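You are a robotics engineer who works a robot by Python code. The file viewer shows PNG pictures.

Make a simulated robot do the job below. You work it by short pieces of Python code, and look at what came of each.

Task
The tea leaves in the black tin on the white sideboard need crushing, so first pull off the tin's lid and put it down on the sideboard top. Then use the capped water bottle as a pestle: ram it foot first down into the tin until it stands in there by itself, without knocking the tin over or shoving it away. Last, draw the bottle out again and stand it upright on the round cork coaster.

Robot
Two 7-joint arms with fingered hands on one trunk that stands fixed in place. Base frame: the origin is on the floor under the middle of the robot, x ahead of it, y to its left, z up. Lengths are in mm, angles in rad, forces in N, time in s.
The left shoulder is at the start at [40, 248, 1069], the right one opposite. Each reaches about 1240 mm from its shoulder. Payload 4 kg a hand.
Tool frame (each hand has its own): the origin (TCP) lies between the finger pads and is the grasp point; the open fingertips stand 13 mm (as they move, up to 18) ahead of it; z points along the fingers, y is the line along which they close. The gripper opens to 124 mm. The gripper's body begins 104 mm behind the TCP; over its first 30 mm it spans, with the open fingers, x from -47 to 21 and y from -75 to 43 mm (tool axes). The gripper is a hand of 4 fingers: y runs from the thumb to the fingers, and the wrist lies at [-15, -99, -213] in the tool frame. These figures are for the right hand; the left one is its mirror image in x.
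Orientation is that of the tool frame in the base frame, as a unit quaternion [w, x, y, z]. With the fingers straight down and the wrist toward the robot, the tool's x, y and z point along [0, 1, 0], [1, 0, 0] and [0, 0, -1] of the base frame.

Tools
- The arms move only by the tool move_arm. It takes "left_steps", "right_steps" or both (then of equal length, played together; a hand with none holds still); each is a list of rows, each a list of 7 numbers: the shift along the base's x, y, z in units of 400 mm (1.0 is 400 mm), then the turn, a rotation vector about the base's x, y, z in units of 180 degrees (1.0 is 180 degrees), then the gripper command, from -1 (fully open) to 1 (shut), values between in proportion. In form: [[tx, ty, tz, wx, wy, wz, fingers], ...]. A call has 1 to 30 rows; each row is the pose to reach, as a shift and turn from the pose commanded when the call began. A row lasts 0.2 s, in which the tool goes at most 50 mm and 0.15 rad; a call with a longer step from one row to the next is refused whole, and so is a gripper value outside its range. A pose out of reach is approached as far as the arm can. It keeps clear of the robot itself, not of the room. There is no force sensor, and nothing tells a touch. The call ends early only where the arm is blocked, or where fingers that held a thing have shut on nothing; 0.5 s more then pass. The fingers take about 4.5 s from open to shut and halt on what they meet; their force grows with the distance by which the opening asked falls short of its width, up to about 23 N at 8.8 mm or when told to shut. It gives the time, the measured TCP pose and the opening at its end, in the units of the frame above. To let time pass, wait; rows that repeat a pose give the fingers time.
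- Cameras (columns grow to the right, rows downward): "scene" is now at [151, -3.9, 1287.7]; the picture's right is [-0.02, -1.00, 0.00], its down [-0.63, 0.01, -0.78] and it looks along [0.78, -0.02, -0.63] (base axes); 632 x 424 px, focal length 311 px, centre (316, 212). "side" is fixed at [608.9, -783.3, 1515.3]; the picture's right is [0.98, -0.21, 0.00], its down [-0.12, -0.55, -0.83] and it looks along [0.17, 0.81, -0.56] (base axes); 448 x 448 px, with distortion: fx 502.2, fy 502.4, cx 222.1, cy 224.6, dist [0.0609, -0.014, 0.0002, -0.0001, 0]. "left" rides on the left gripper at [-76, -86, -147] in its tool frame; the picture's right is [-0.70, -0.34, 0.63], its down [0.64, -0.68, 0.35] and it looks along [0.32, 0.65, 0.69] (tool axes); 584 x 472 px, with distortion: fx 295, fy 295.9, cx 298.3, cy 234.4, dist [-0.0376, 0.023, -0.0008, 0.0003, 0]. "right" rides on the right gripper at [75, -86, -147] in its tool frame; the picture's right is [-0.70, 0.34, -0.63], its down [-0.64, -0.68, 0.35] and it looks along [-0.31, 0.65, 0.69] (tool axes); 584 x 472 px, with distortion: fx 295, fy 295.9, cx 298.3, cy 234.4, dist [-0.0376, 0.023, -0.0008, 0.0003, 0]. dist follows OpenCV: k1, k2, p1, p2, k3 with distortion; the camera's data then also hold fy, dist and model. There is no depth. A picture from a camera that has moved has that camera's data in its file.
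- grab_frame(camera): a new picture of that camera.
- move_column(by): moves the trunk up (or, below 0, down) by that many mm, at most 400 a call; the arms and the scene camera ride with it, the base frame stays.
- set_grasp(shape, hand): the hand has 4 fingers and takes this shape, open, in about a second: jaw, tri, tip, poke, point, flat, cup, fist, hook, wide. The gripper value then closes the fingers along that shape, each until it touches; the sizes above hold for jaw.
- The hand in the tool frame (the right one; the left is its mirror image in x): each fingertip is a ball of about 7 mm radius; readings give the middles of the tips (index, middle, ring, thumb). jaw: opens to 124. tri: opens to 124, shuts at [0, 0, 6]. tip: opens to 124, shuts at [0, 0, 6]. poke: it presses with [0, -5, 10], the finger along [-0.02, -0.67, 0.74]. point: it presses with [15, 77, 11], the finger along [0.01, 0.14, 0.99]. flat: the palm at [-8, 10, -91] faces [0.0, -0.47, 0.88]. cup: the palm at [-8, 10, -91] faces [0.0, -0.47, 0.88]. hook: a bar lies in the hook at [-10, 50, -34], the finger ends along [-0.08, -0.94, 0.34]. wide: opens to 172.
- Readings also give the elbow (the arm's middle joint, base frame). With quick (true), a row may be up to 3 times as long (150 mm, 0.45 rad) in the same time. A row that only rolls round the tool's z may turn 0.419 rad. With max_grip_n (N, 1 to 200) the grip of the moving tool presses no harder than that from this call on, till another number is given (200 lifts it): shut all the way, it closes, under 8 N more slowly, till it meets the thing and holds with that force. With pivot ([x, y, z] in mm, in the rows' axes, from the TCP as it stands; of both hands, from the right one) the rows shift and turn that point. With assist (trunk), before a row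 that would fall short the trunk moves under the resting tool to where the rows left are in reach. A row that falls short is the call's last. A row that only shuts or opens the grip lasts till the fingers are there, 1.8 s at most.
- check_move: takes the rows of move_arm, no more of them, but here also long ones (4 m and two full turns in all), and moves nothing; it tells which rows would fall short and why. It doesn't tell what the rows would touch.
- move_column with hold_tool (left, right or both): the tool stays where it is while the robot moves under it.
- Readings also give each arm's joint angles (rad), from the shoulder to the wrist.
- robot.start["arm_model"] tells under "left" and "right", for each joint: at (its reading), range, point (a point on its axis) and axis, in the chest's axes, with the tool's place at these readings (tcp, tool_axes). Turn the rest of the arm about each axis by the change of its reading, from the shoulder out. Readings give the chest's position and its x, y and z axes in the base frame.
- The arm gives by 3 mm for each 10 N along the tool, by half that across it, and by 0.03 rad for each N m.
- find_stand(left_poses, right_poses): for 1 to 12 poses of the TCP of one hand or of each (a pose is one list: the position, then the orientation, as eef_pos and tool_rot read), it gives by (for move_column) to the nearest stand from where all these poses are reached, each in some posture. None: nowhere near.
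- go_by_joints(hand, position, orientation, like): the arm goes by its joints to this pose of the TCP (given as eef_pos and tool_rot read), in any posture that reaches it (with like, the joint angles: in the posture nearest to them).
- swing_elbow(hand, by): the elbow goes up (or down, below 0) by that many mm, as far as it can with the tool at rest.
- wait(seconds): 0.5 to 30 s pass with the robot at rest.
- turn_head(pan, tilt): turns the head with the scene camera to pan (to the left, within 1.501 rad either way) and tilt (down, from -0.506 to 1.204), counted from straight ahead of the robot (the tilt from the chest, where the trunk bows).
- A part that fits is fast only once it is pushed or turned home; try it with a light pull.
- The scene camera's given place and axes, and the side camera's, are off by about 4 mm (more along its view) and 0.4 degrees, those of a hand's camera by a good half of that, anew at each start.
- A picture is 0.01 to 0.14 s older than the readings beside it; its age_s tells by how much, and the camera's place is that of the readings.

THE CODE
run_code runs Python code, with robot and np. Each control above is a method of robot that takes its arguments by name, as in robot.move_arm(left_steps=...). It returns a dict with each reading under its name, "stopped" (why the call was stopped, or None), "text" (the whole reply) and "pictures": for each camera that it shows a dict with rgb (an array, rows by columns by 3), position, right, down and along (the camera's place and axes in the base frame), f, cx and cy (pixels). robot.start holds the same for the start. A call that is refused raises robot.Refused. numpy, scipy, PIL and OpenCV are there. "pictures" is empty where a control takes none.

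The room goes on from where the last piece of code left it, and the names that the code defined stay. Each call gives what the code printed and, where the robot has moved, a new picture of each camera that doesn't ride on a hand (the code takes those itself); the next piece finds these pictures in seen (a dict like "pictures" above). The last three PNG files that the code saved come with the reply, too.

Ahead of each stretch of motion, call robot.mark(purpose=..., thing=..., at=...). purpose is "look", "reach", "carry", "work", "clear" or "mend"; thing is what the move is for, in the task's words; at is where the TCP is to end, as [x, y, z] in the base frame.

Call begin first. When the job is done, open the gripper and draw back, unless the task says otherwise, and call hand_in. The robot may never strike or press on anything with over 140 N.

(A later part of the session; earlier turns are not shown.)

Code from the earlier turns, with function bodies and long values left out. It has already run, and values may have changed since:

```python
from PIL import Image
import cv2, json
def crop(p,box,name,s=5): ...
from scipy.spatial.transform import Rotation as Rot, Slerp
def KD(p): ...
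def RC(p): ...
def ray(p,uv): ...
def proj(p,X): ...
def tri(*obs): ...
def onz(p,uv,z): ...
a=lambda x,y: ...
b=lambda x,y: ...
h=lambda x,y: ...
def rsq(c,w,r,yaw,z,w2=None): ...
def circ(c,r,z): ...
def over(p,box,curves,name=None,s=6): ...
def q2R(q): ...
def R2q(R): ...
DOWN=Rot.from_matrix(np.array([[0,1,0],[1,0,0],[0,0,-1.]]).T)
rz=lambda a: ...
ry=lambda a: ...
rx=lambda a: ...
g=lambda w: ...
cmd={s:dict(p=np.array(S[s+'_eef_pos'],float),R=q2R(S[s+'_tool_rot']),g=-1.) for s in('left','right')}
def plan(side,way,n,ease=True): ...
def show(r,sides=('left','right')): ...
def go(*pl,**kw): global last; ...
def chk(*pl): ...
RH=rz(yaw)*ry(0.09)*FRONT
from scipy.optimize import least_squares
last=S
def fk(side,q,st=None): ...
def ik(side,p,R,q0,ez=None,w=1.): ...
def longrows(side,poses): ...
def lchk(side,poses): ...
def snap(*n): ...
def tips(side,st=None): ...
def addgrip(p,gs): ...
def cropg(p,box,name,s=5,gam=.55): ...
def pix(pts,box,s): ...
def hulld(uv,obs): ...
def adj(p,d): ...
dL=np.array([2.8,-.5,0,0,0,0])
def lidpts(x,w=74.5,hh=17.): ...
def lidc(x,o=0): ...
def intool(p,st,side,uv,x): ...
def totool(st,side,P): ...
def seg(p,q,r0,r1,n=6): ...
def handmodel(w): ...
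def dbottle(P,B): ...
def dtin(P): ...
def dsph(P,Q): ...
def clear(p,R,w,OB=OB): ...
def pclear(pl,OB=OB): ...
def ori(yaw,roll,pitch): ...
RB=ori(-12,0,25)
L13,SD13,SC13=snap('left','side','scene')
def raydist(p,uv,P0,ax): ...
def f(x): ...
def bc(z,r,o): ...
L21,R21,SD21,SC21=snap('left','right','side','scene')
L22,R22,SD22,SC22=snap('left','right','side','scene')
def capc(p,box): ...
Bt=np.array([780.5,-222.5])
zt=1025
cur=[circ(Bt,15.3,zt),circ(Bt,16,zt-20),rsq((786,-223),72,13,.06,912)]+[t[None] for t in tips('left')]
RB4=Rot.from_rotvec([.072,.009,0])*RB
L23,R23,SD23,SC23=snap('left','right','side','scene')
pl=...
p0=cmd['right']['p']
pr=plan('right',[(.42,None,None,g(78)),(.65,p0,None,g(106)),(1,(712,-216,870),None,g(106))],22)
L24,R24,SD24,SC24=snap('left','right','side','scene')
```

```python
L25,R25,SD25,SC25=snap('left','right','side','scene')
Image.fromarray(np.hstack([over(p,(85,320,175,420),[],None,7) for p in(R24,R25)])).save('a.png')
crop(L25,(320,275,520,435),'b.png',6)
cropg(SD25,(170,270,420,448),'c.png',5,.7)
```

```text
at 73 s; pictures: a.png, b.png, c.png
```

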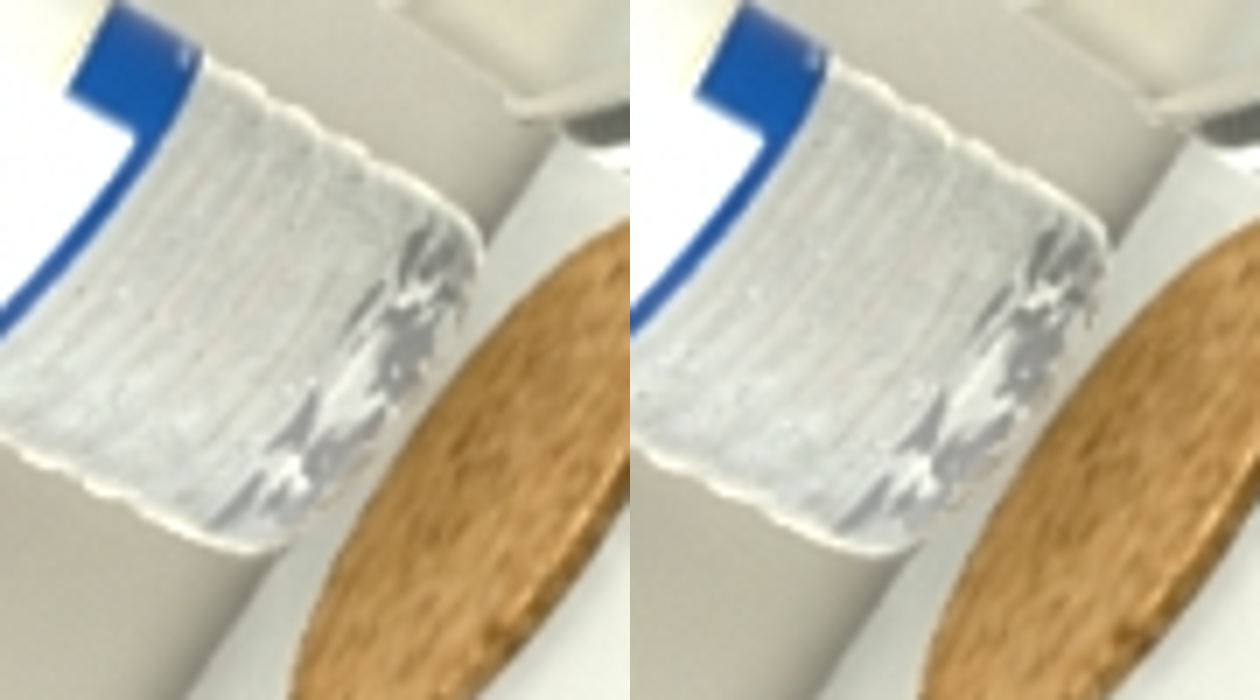

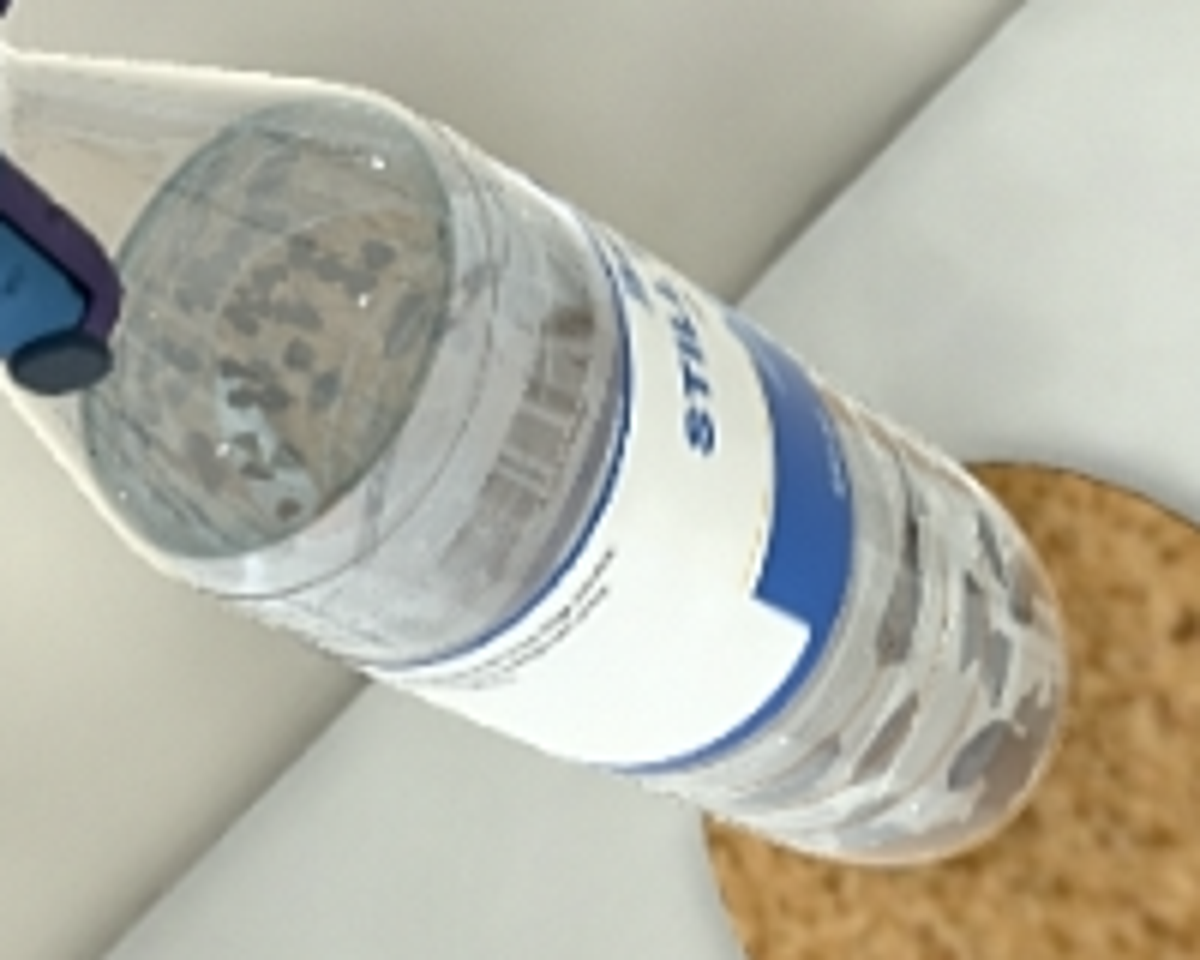

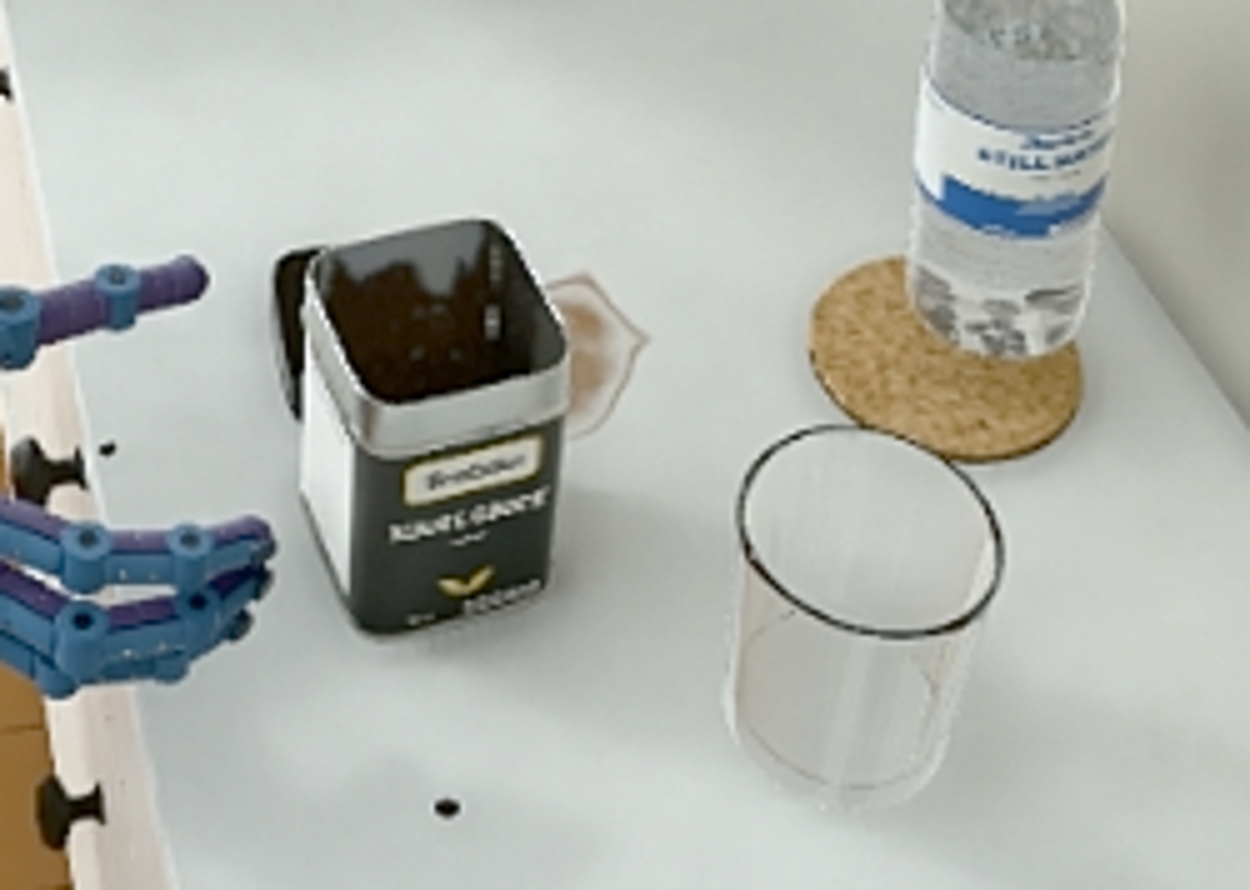

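```python
cams=[adj(L25,dL),R24,SD24,SC24]
sil=[pix([(560,205),(620,235),(725,302),(810,385),(900,432),(365,672),(500,730),(620,772),(760,835)],(320,275),6),
     pix([(158,608),(200,634),(227,652),(275,685),(55,713),(100,733),(145,753),(215,788)],(0,0),2),
     pix([(272,425),(268,480),(264,525),(259,630),(468,440),(461,510),(440,640),(474,380)],(300,200),5),
     pix([(803-600,400),(800-600,450),(799-600,480),(795-600,550),(918-600,410),(913-600,450),(909-600,480),(899-600,555)],(320,40),5)]
co=[pix([(877,840),(890,880),(930,927),(1000,706),(1060,738),(1103,795),(1115,855),(1100,915)],(0,0),2),
    pix([(253,840),(275,775),(320,722),(357,702),(370,720),(345,780),(300,835),(266,858)],(0,0),2),
    pix([(160,685),(180,635),(240,607),(195,750),(260,795),(330,806),(400,788),(433,735)],(300,200),5),
    pix([(759-600,610),(790-600,579),(920-600,618),(895-600,644),(840-600,653),(785-600,640)],(320,40),5)]
def f(x):
    r=[];ax=np.array([x[6],x[7],1.])
    for i in range(4):
        off=x[9+3*i:12+3*i]
        r+=list(hulld(proj(cams[i],circ(x[:2],x[3],x[2])+off),co[i])/.6)
        r+=[(raydist(cams[i],uv,np.array([x[4],x[5],830])+off,ax)-x[8])/.7 for uv in sil[i]]
    return np.r_[r,x[9:]/3]
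s=least_squares(f,np.r_[999,-183,806,50,1000,-183,0,0,32,np.zeros(12)],loss='soft_l1');W=s.x
print('coaster',W[:4],'foot',W[4:6],'tilt',W[6:8],'r',W[8],'\n',W[9:].reshape(4,3),s.fun.std())
def bc(z,r,o): return circ(W[4:6]+W[6:8]*(z-830),r,z)+o
ims=[]
for i,(box,sc_) in enumerate([((270,220,570,472),4),((0,260,220,440),5),((300,200,420,400),5),((320,40,440,240),5)]):
    o=W[9+3*i:12+3*i]
    ims.append(over(cams[i],box,[circ(W[:2],W[3],W[2])+o,bc(828,27,o),bc(835,W[8],o),bc(889,W[8],o),bc(1044,15,o)],None,sc_))
Image.fromarray(ims[0]).save('a.png');Image.fromarray(ims[1]).save('b.png');Image.fromarray(np.hstack(ims[2:])).save('c.png')
```

```text
coaster [ 998.502 -184.621  806.286   50.165] foot [1014.139 -187.594] tilt [-0.077  0.033] r 31.87521514755544 
 [[ 0.954  2.019  4.362]
 [ 0.868 -2.181 -1.038]
 [ 0.094  0.8    0.277]
 [-2.324 -0.702 -2.186]] 1.118072685605055
at 73 s; pictures: a.png, b.png, c.png
```

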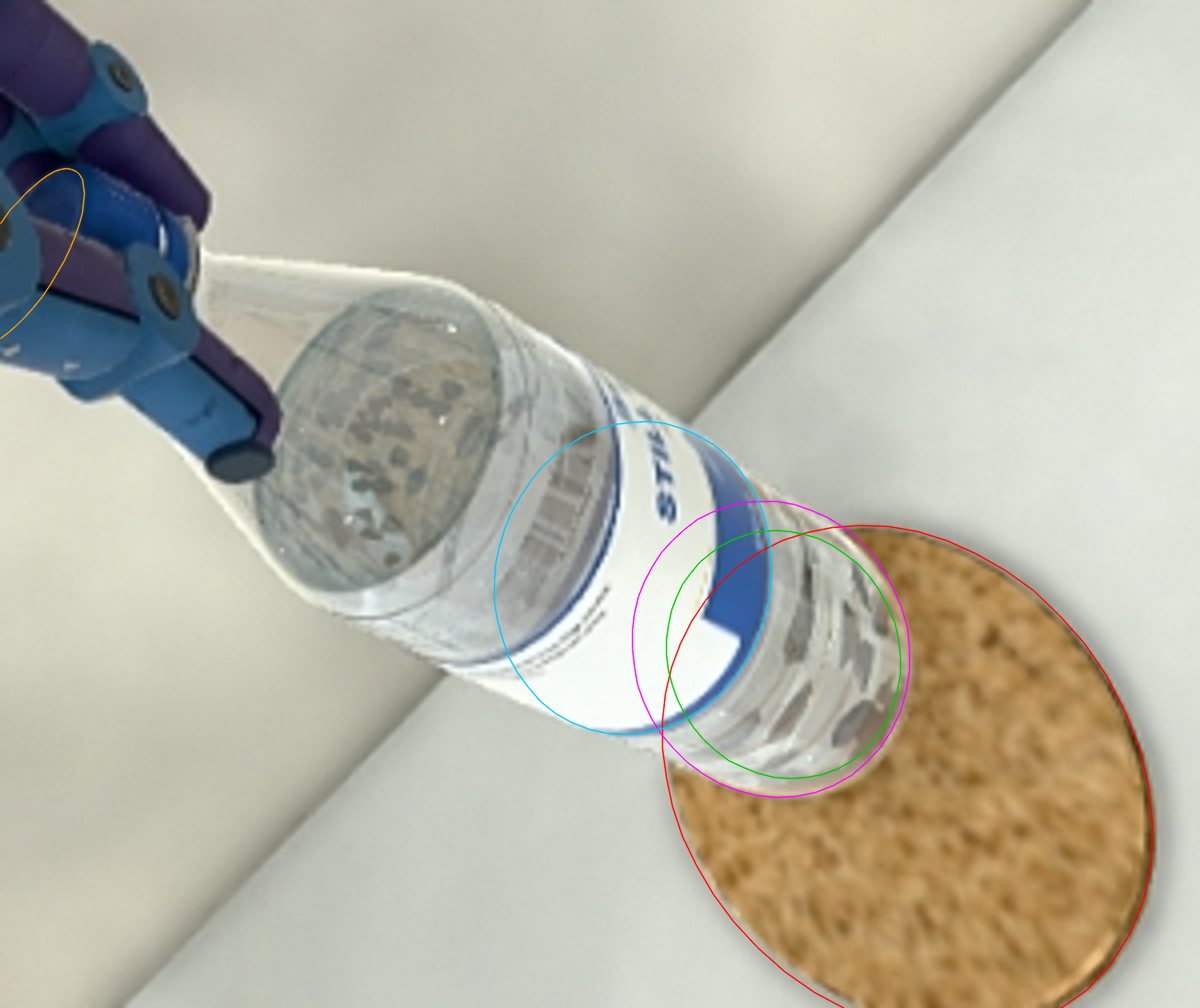

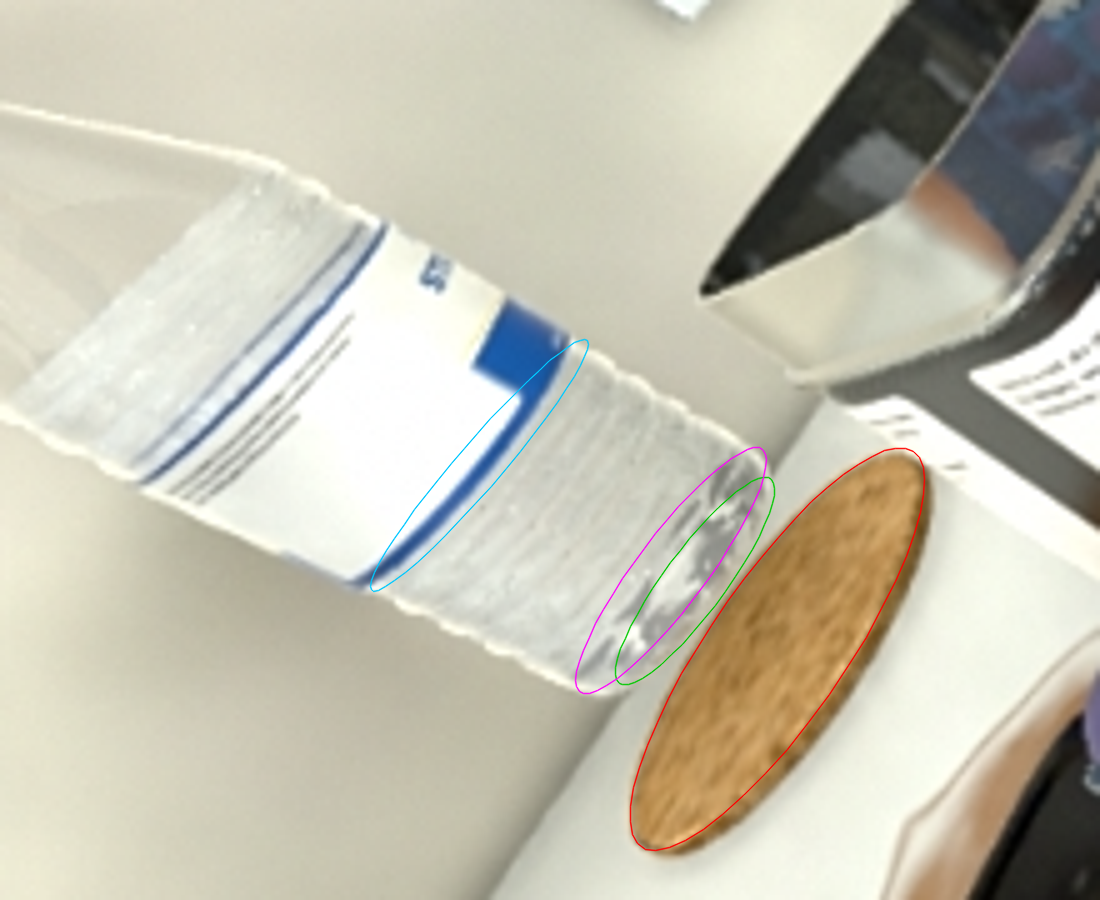

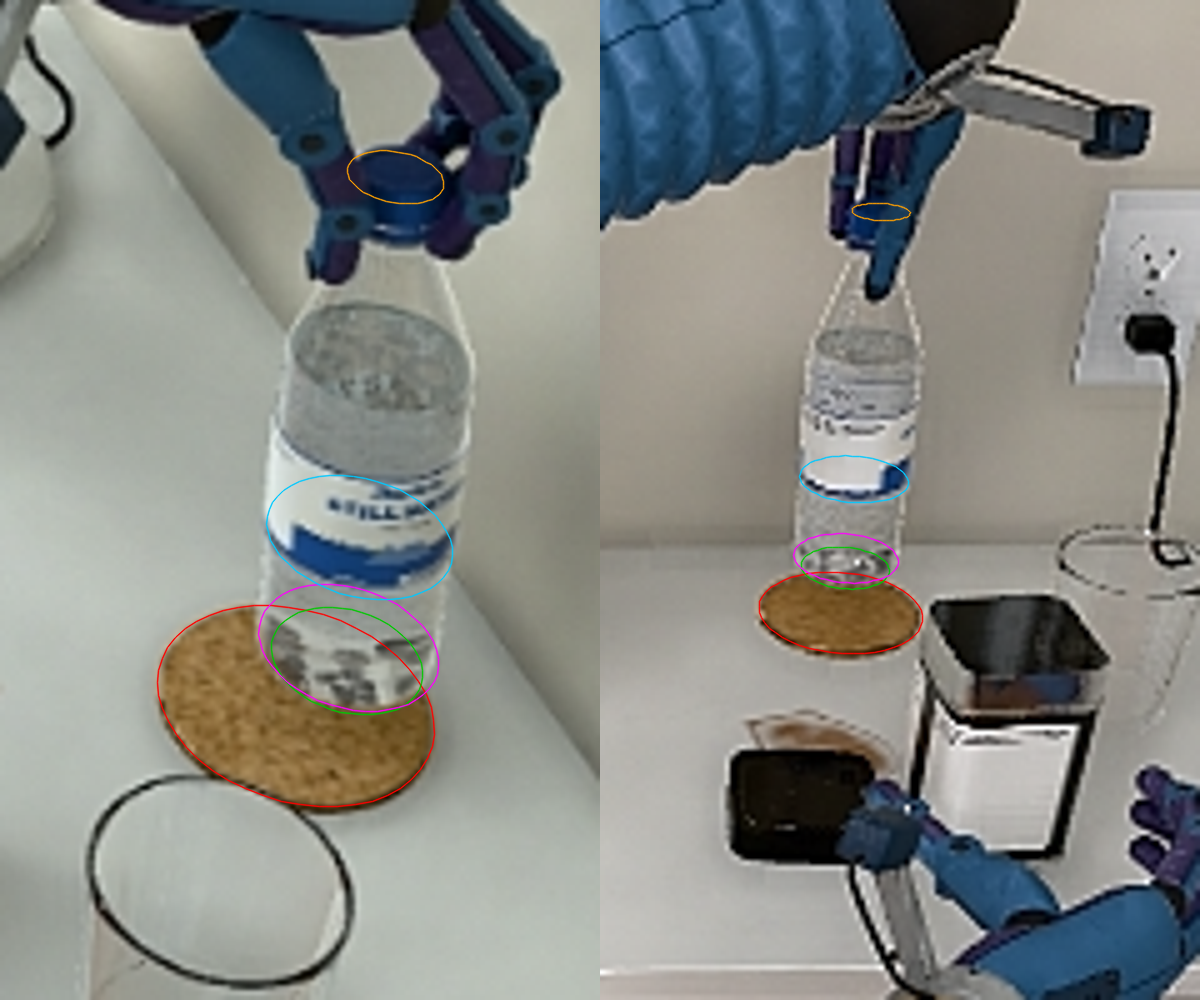

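```python
RB5=Rot.from_rotvec([.02,.07,0])*RB4
go(plan('left',[(.8,None,RB5,None),(1,(993.5,-185.5,1004),None,None)],5))
L26,R26,SD26,SC26=snap('left','right','side','scene'); st26=last
def viewc(cams,dz):
    ims=[]
    for i,(box,sc_) in enumerate([((270,220,570,472),4),((0,260,220,440),5),((300,200,420,400),5),((320,40,440,240),5)]):
        o=W[9+3*i:12+3*i]
        ims.append(over(cams[i],box,[circ(W[:2],W[3],W[2])+o]+[circ(W[:2],r,W[2]+dz+z)+o for z,r in((0,27),(6,32),(60,32),(213,15))],None,sc_))
    Image.fromarray(ims[0]).save('a.png');Image.fromarray(ims[1]).save('b.png');Image.fromarray(np.hstack(ims[2:])).save('c.png')
viewc([adj(L26,dL),R26,SD26,SC26],3)
```

```text
t 74.7 stopped None
left [ 992.9 -185.9 1005.4] cmd [ 993.5 -185.5 1004. ] rot err [0.001 0.001 0.001] w 22.7
   tips [[-7.8, 20.0, 5.4], [9.6, 24.7, 5.5], [25.1, 17.0, -0.2], [0.6, -15.2, 7.3]] 
   q [1.742, 0.065, -1.365, 1.121, 0.712, -1.147, 0.895] elbow [559.8, 247.6, 1090.7]
right [ 712.  -216.8  871.2] cmd [ 712. -216.  870.] rot err [-0.003  0.005  0.   ] w 108.7
   tips [[7.1, 59.1, 5.1], [-8.6, 60.4, 5.0], [-25.7, 60.8, 1.0], [-0.6, -60.0, 4.2]] 
   q [0.531, 0.417, -0.648, 2.222, -0.873, -1.686, 2.482] elbow [251.6, -440.3, 630.4]
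at 75 s; pictures: scene, side, a.png, b.png, c.png
```

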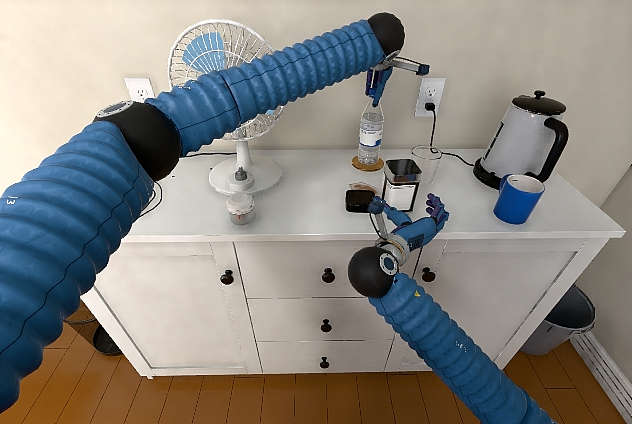

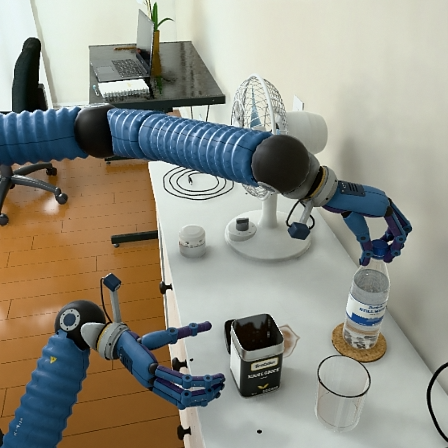

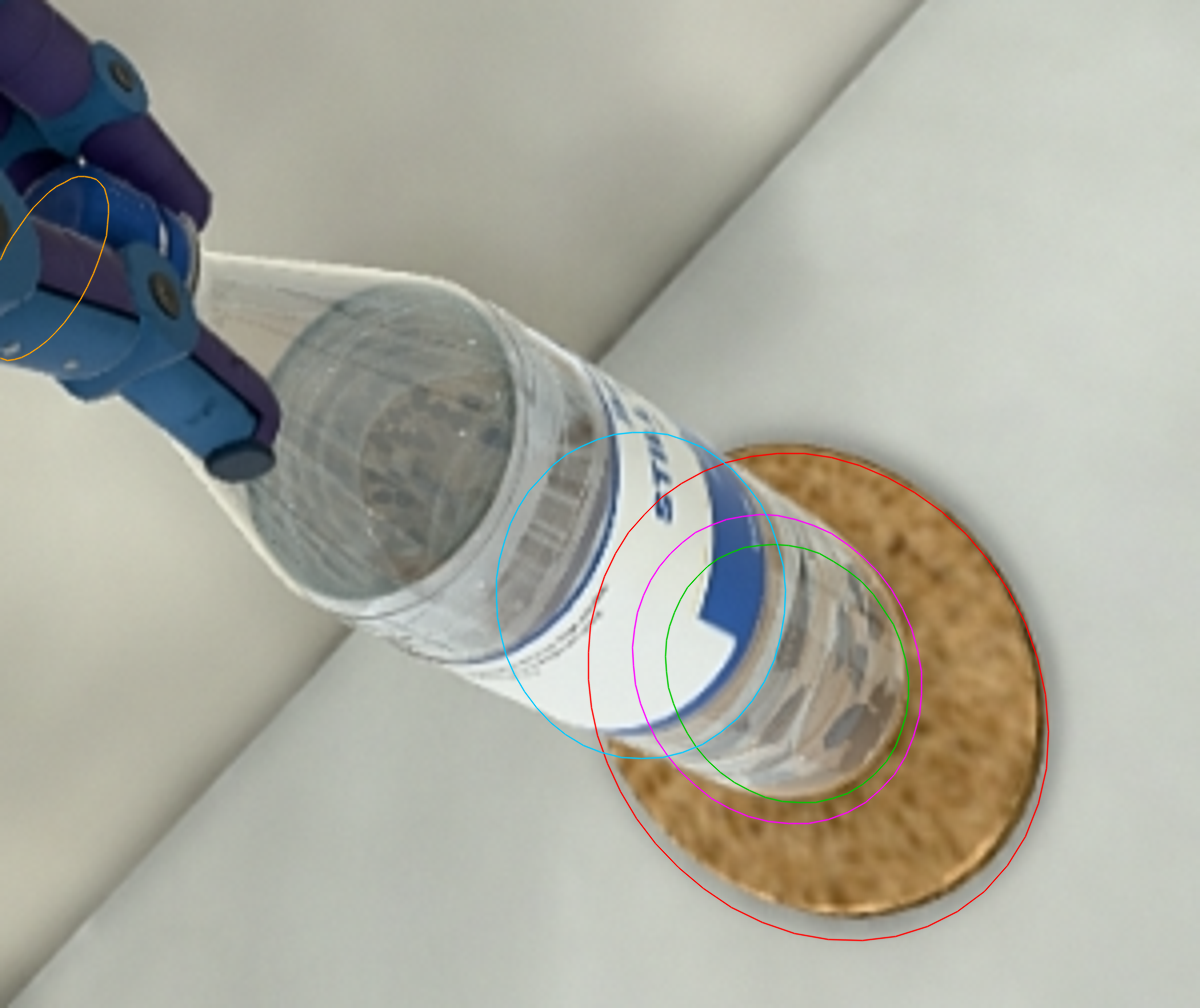

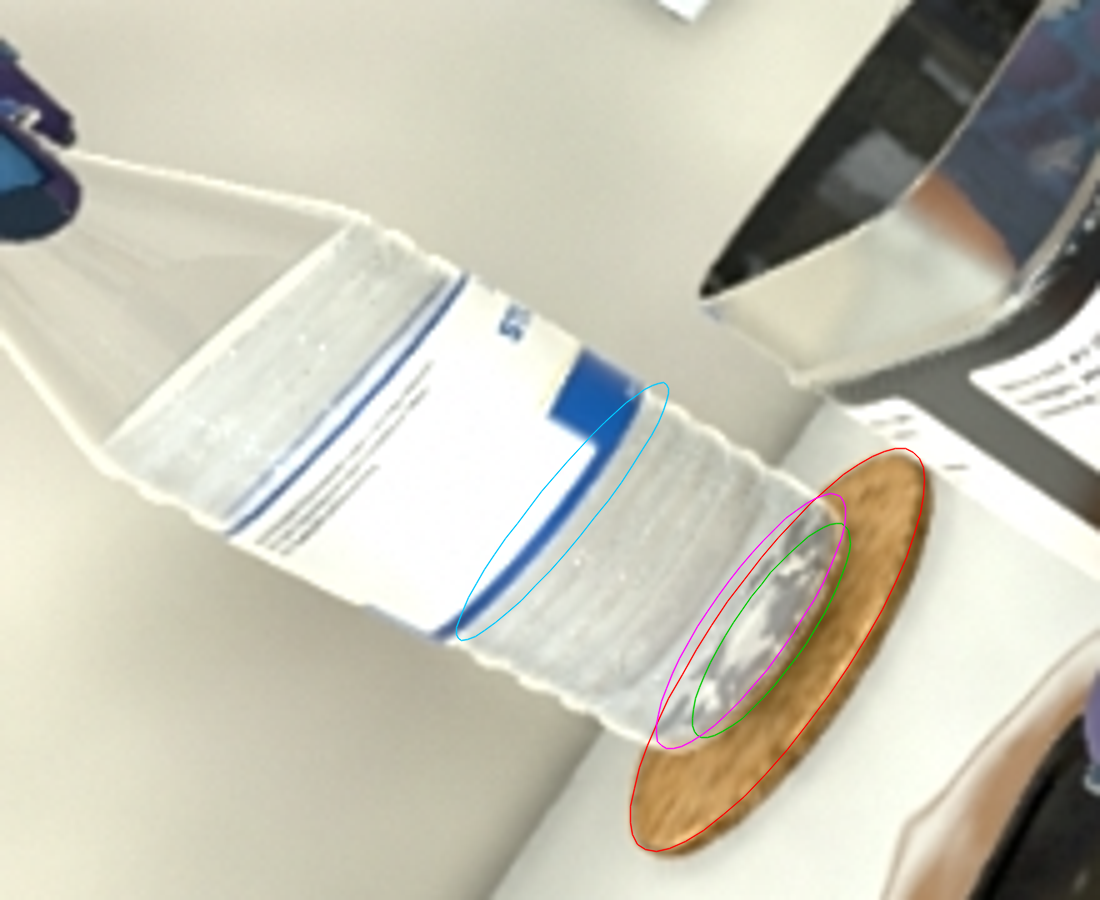

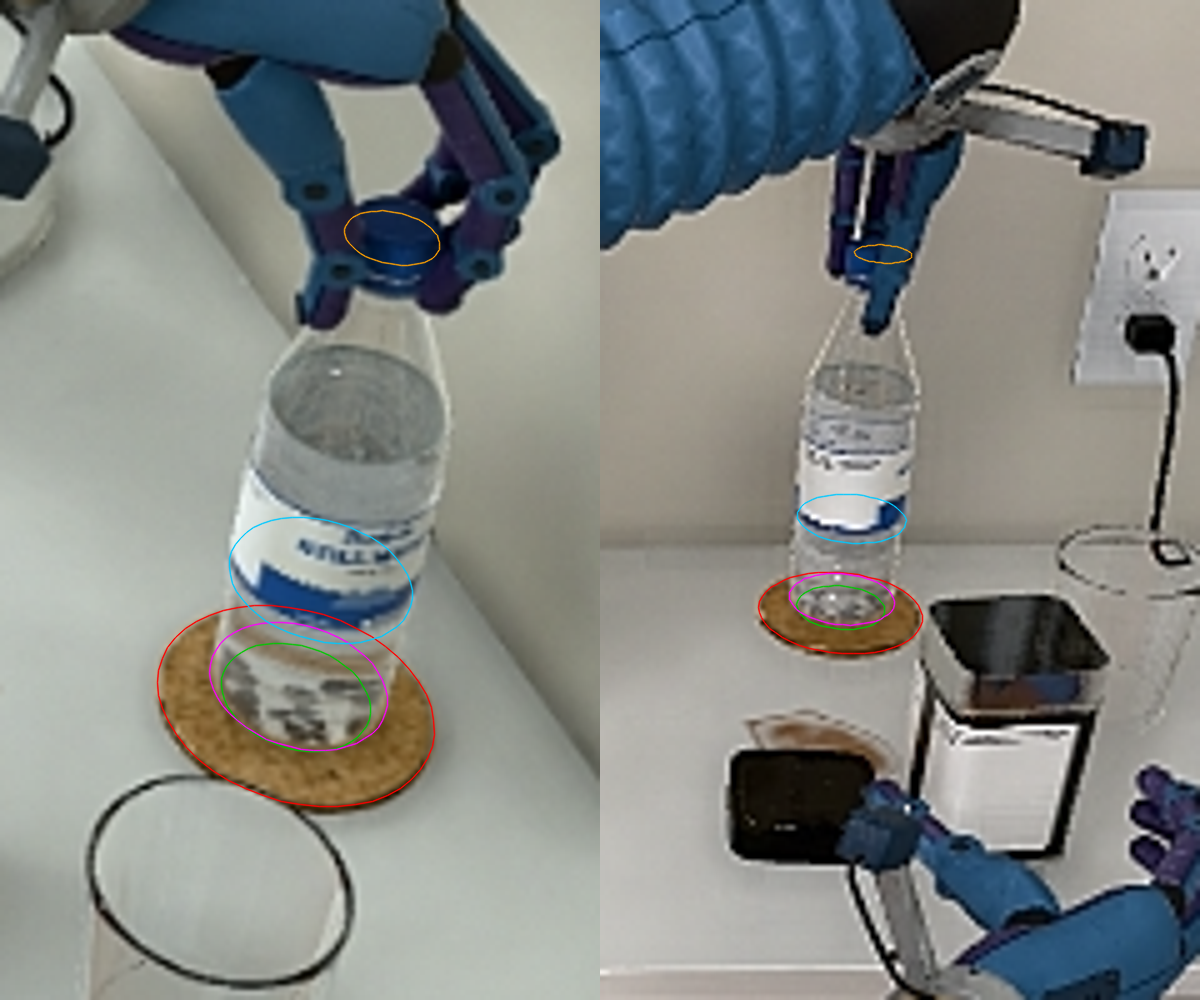

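```python
pl=plan('left',[(1,(992.5,-186,996.5),None,None)],3)
go(addgrip(pl,[g(12),g(28),g(40),g(64)]))
L27,R27,SD27,SC27=snap('left','right','side','scene'); st27=last
viewc([adj(L27,dL),R27,SD27,SC27],0)
print(tri((R24,h(729,890)),(SD25,pix([(108,449)],(170,270),5)[0])),onz(SD25,pix([(447,807)],(170,270),5)[0],804),onz(R24,h(652,521),802))
```

```text
t 77.6 stopped None
left [ 993.2 -185.9  995.9] cmd [ 992.5 -186.   996.5] rot err [0.001 0.001 0.001] w 62.9
   tips [[-8.5, 38.1, 4.9], [8.5, 39.2, 4.7], [25.2, 39.4, -0.4], [-0.1, -39.7, 6.1]] 
   q [1.731, 0.065, -1.367, 1.126, 0.7, -1.145, 0.904] elbow [560.2, 244.8, 1084.5]
right [ 711.8 -216.5  871.5] cmd [ 712. -216.  870.] rot err [-0.003  0.005  0.   ] w 108.7
   tips [[7.1, 59.1, 5.1], [-8.6, 60.4, 5.0], [-25.7, 60.8, 1.0], [-0.6, -60.0, 4.2]] 
   q [0.531, 0.417, -0.648, 2.22, -0.873, -1.686, 2.482] elbow [247.4, -435.9, 630.7]
(array([ 683.81 , -164.567,  804.973]), [0.3, 0.3]) [ 765.62  -326.492  804.   ] [ 767.189 -329.332  802.   ]
at 78 s; pictures: scene, side, a.png, b.png, c.png
```

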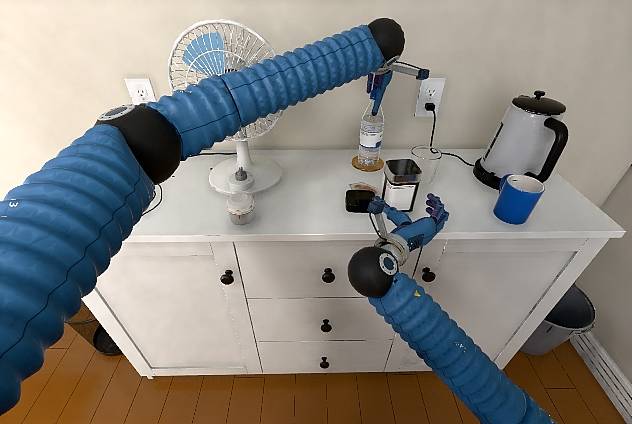

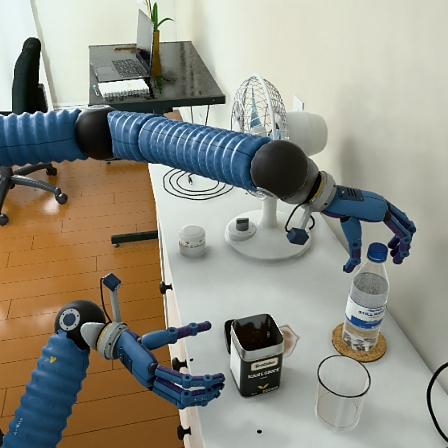

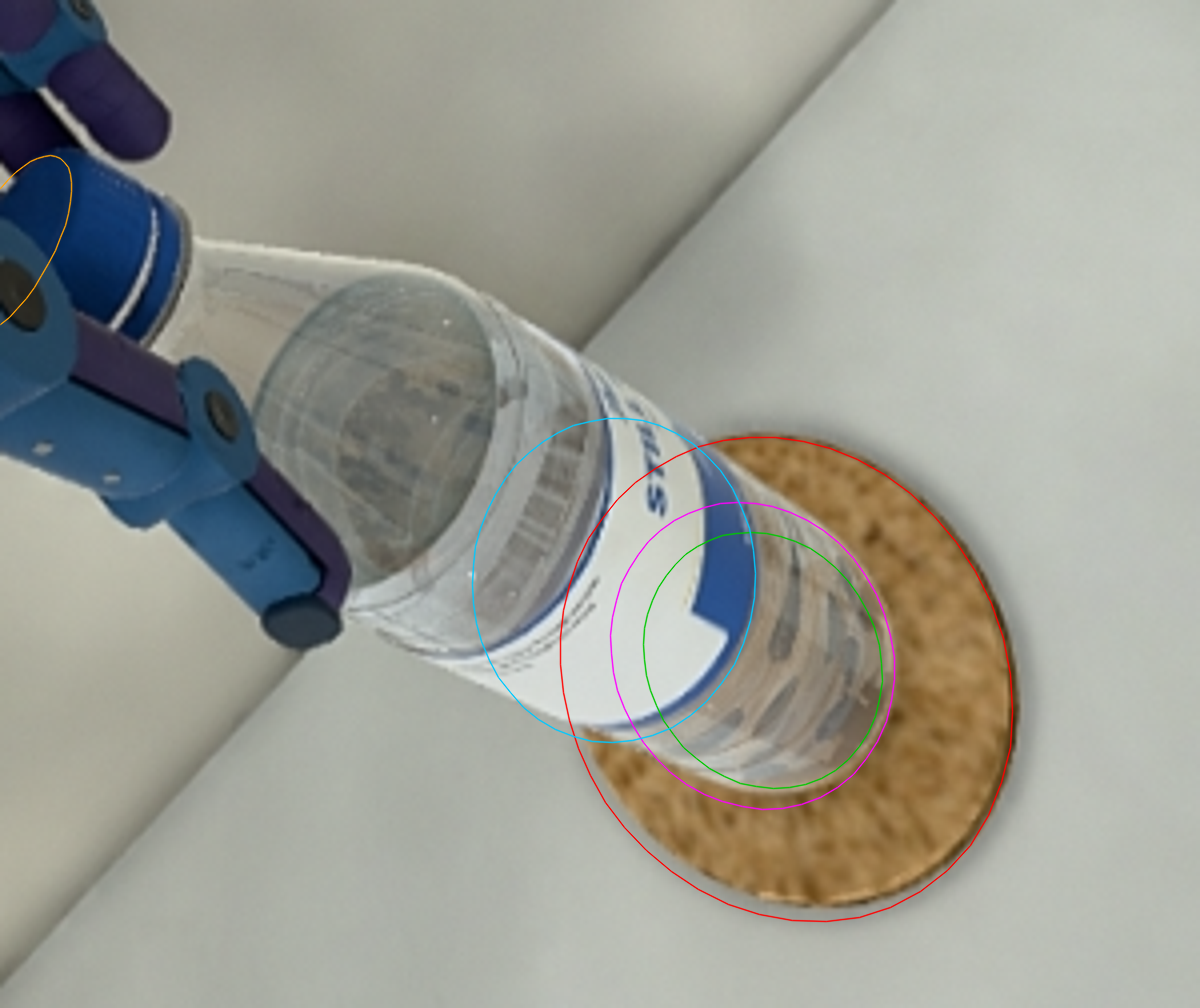

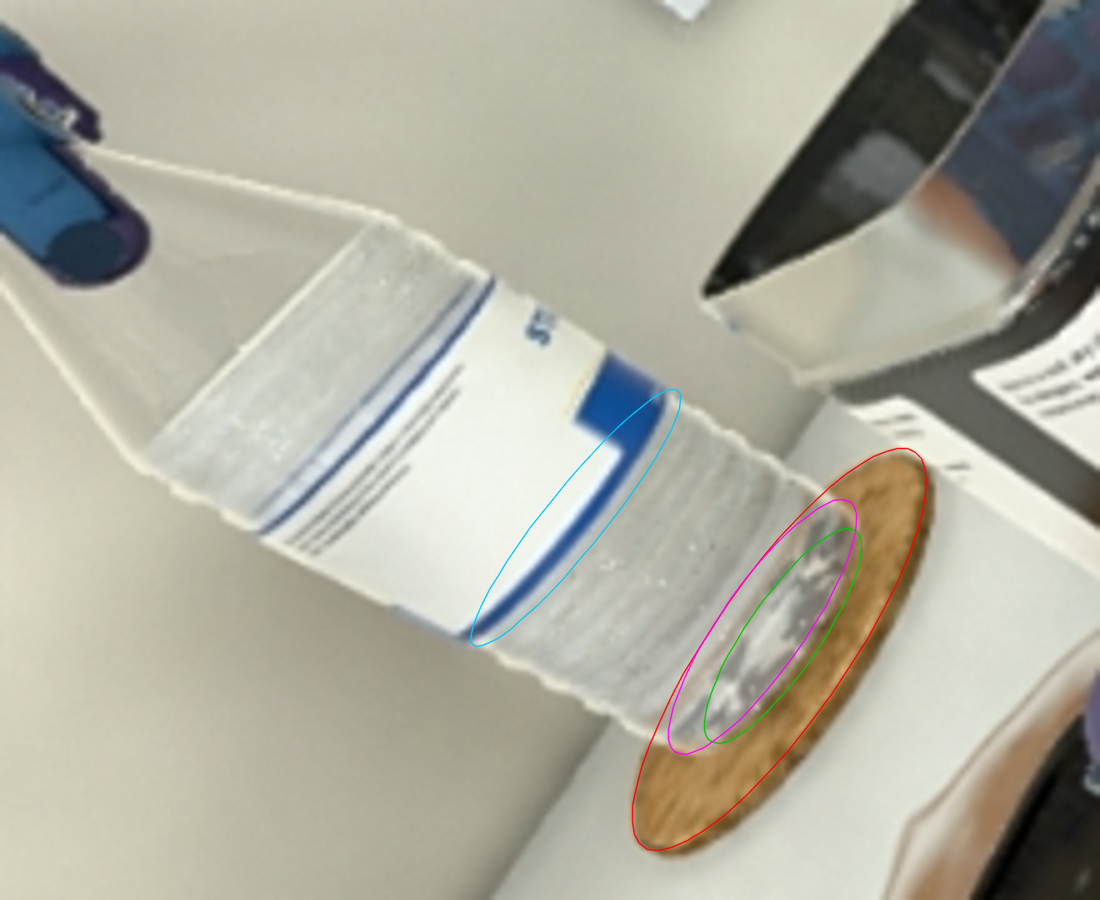

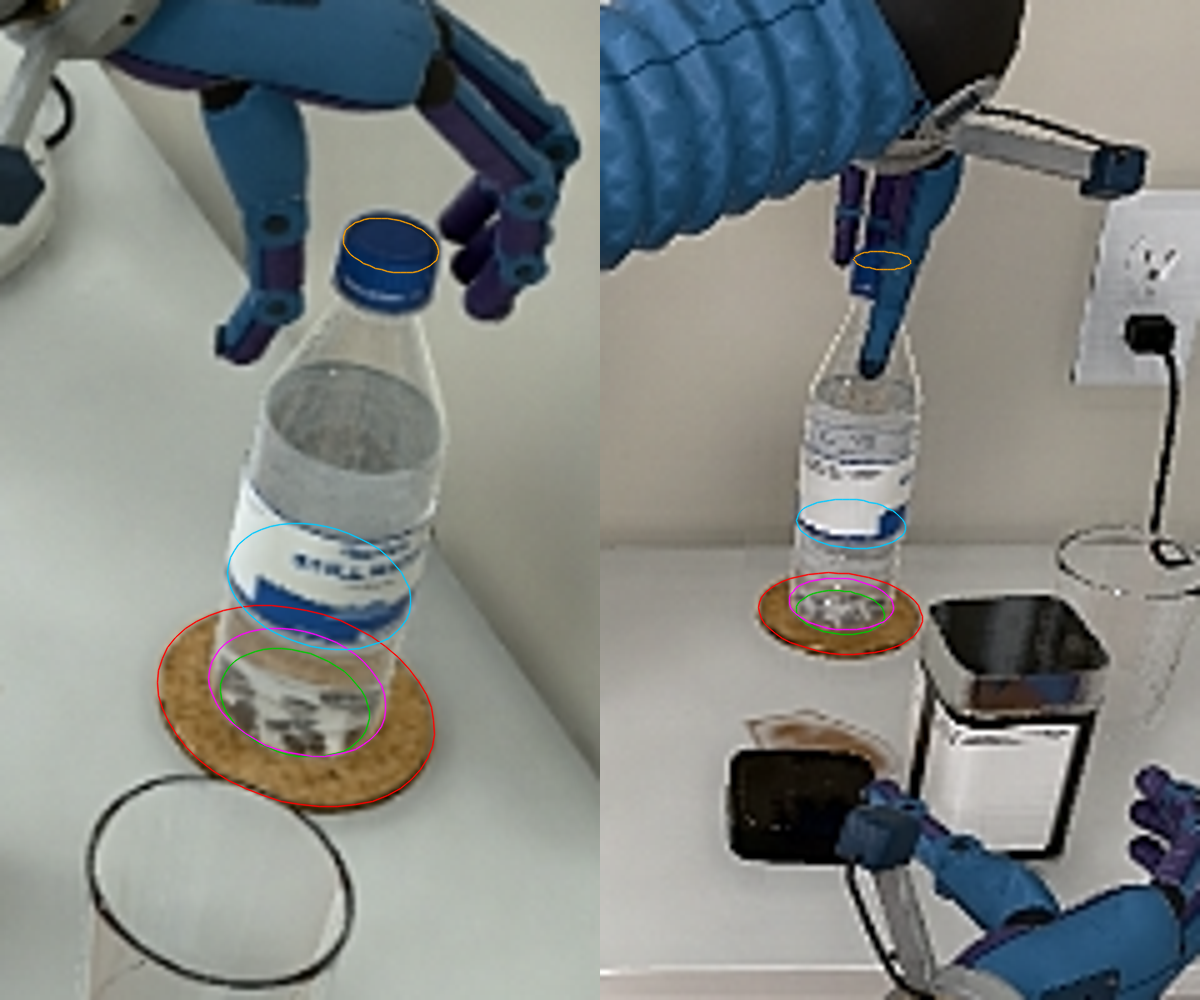

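```python
robot.mark(purpose='clear',thing='water bottle and black tin',at=[640,60,1120])
pl=plan('left',[(.4,(992,-186,1062),RB5,g(64)),(.7,(930,-178,1075),None,None),(1,(850,-168,1065),ori(-8,0,3),g(95))],11)
pr=plan('right',[(1,(655,-255,930),Slerp([0,1],Rot.concatenate([RH,DOWN]))(.3),-1)],11)
t=robot.check_move(left_steps=pl['rows'],right_steps=pr['rows'])['text'];print(t,pl['dp'],pr['dr'])
if t.startswith('every row'):
    go(pl,pr)
    L28,R28,SD28,SC28=snap('left','right','side','scene')
    cropg(L28,(0,0,584,472),'a.png',2,.8)
    u=proj(L28,[786,-224,912])[0].astype(int);cropg(L28,(u[0]-70,u[1]-70,min(584,u[0]+80),min(472,u[1]+70)),'b.png',7,.4)
    crop(R28,(0,0,584,472),'c.png',2)
```

```text
every row is in reach
left fingertips at the last pose, as now bent (base frame): [[887.0, -181.0, 1062.0], [890.0, -165.0, 1062.0], [892.0, -149.0, 1067.0], [810.0, -163.0, 1057.0]]
right fingertips at the last pose, as now bent (base frame): [[683.0, -302.0, 952.0], [678.0, -310.0, 938.0], [669.0, -319.0, 926.0], [633.0, -200.0, 913.0]] 34.64273752002286 0.08396086567676174
t 80.3 stopped None
left [ 848.9 -169.  1065.2] cmd [ 850. -168. 1065.] rot err [ 0.004 -0.002  0.001] w 92.5
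   tips [[-7.9, 53.6, 5.1], [9.2, 54.6, 5.3], [25.7, 54.6, 0.1], [0.2, -53.7, 6.2]] 
   q [1.803, 0.136, -1.265, 1.37, 0.972, -1.545, 1.012] elbow [556.4, 282.5, 1124.5]
right [ 652.8 -255.3  932.6] cmd [ 655. -255.  930.] rot err [-0.005 -0.001 -0.001] w 115.2
   tips [[8.1, 68.7, 4.6], [-8.6, 68.9, 4.4], [-25.9, 69.7, 0.4], [-0.3, -69.3, 0.9]] 
   q [0.606, 0.719, -0.511, 2.492, -0.251, -1.679, 1.983] elbow [246.1, -573.9, 724.1]
at 81 s; pictures: scene, side, a.png, b.png, c.png
```

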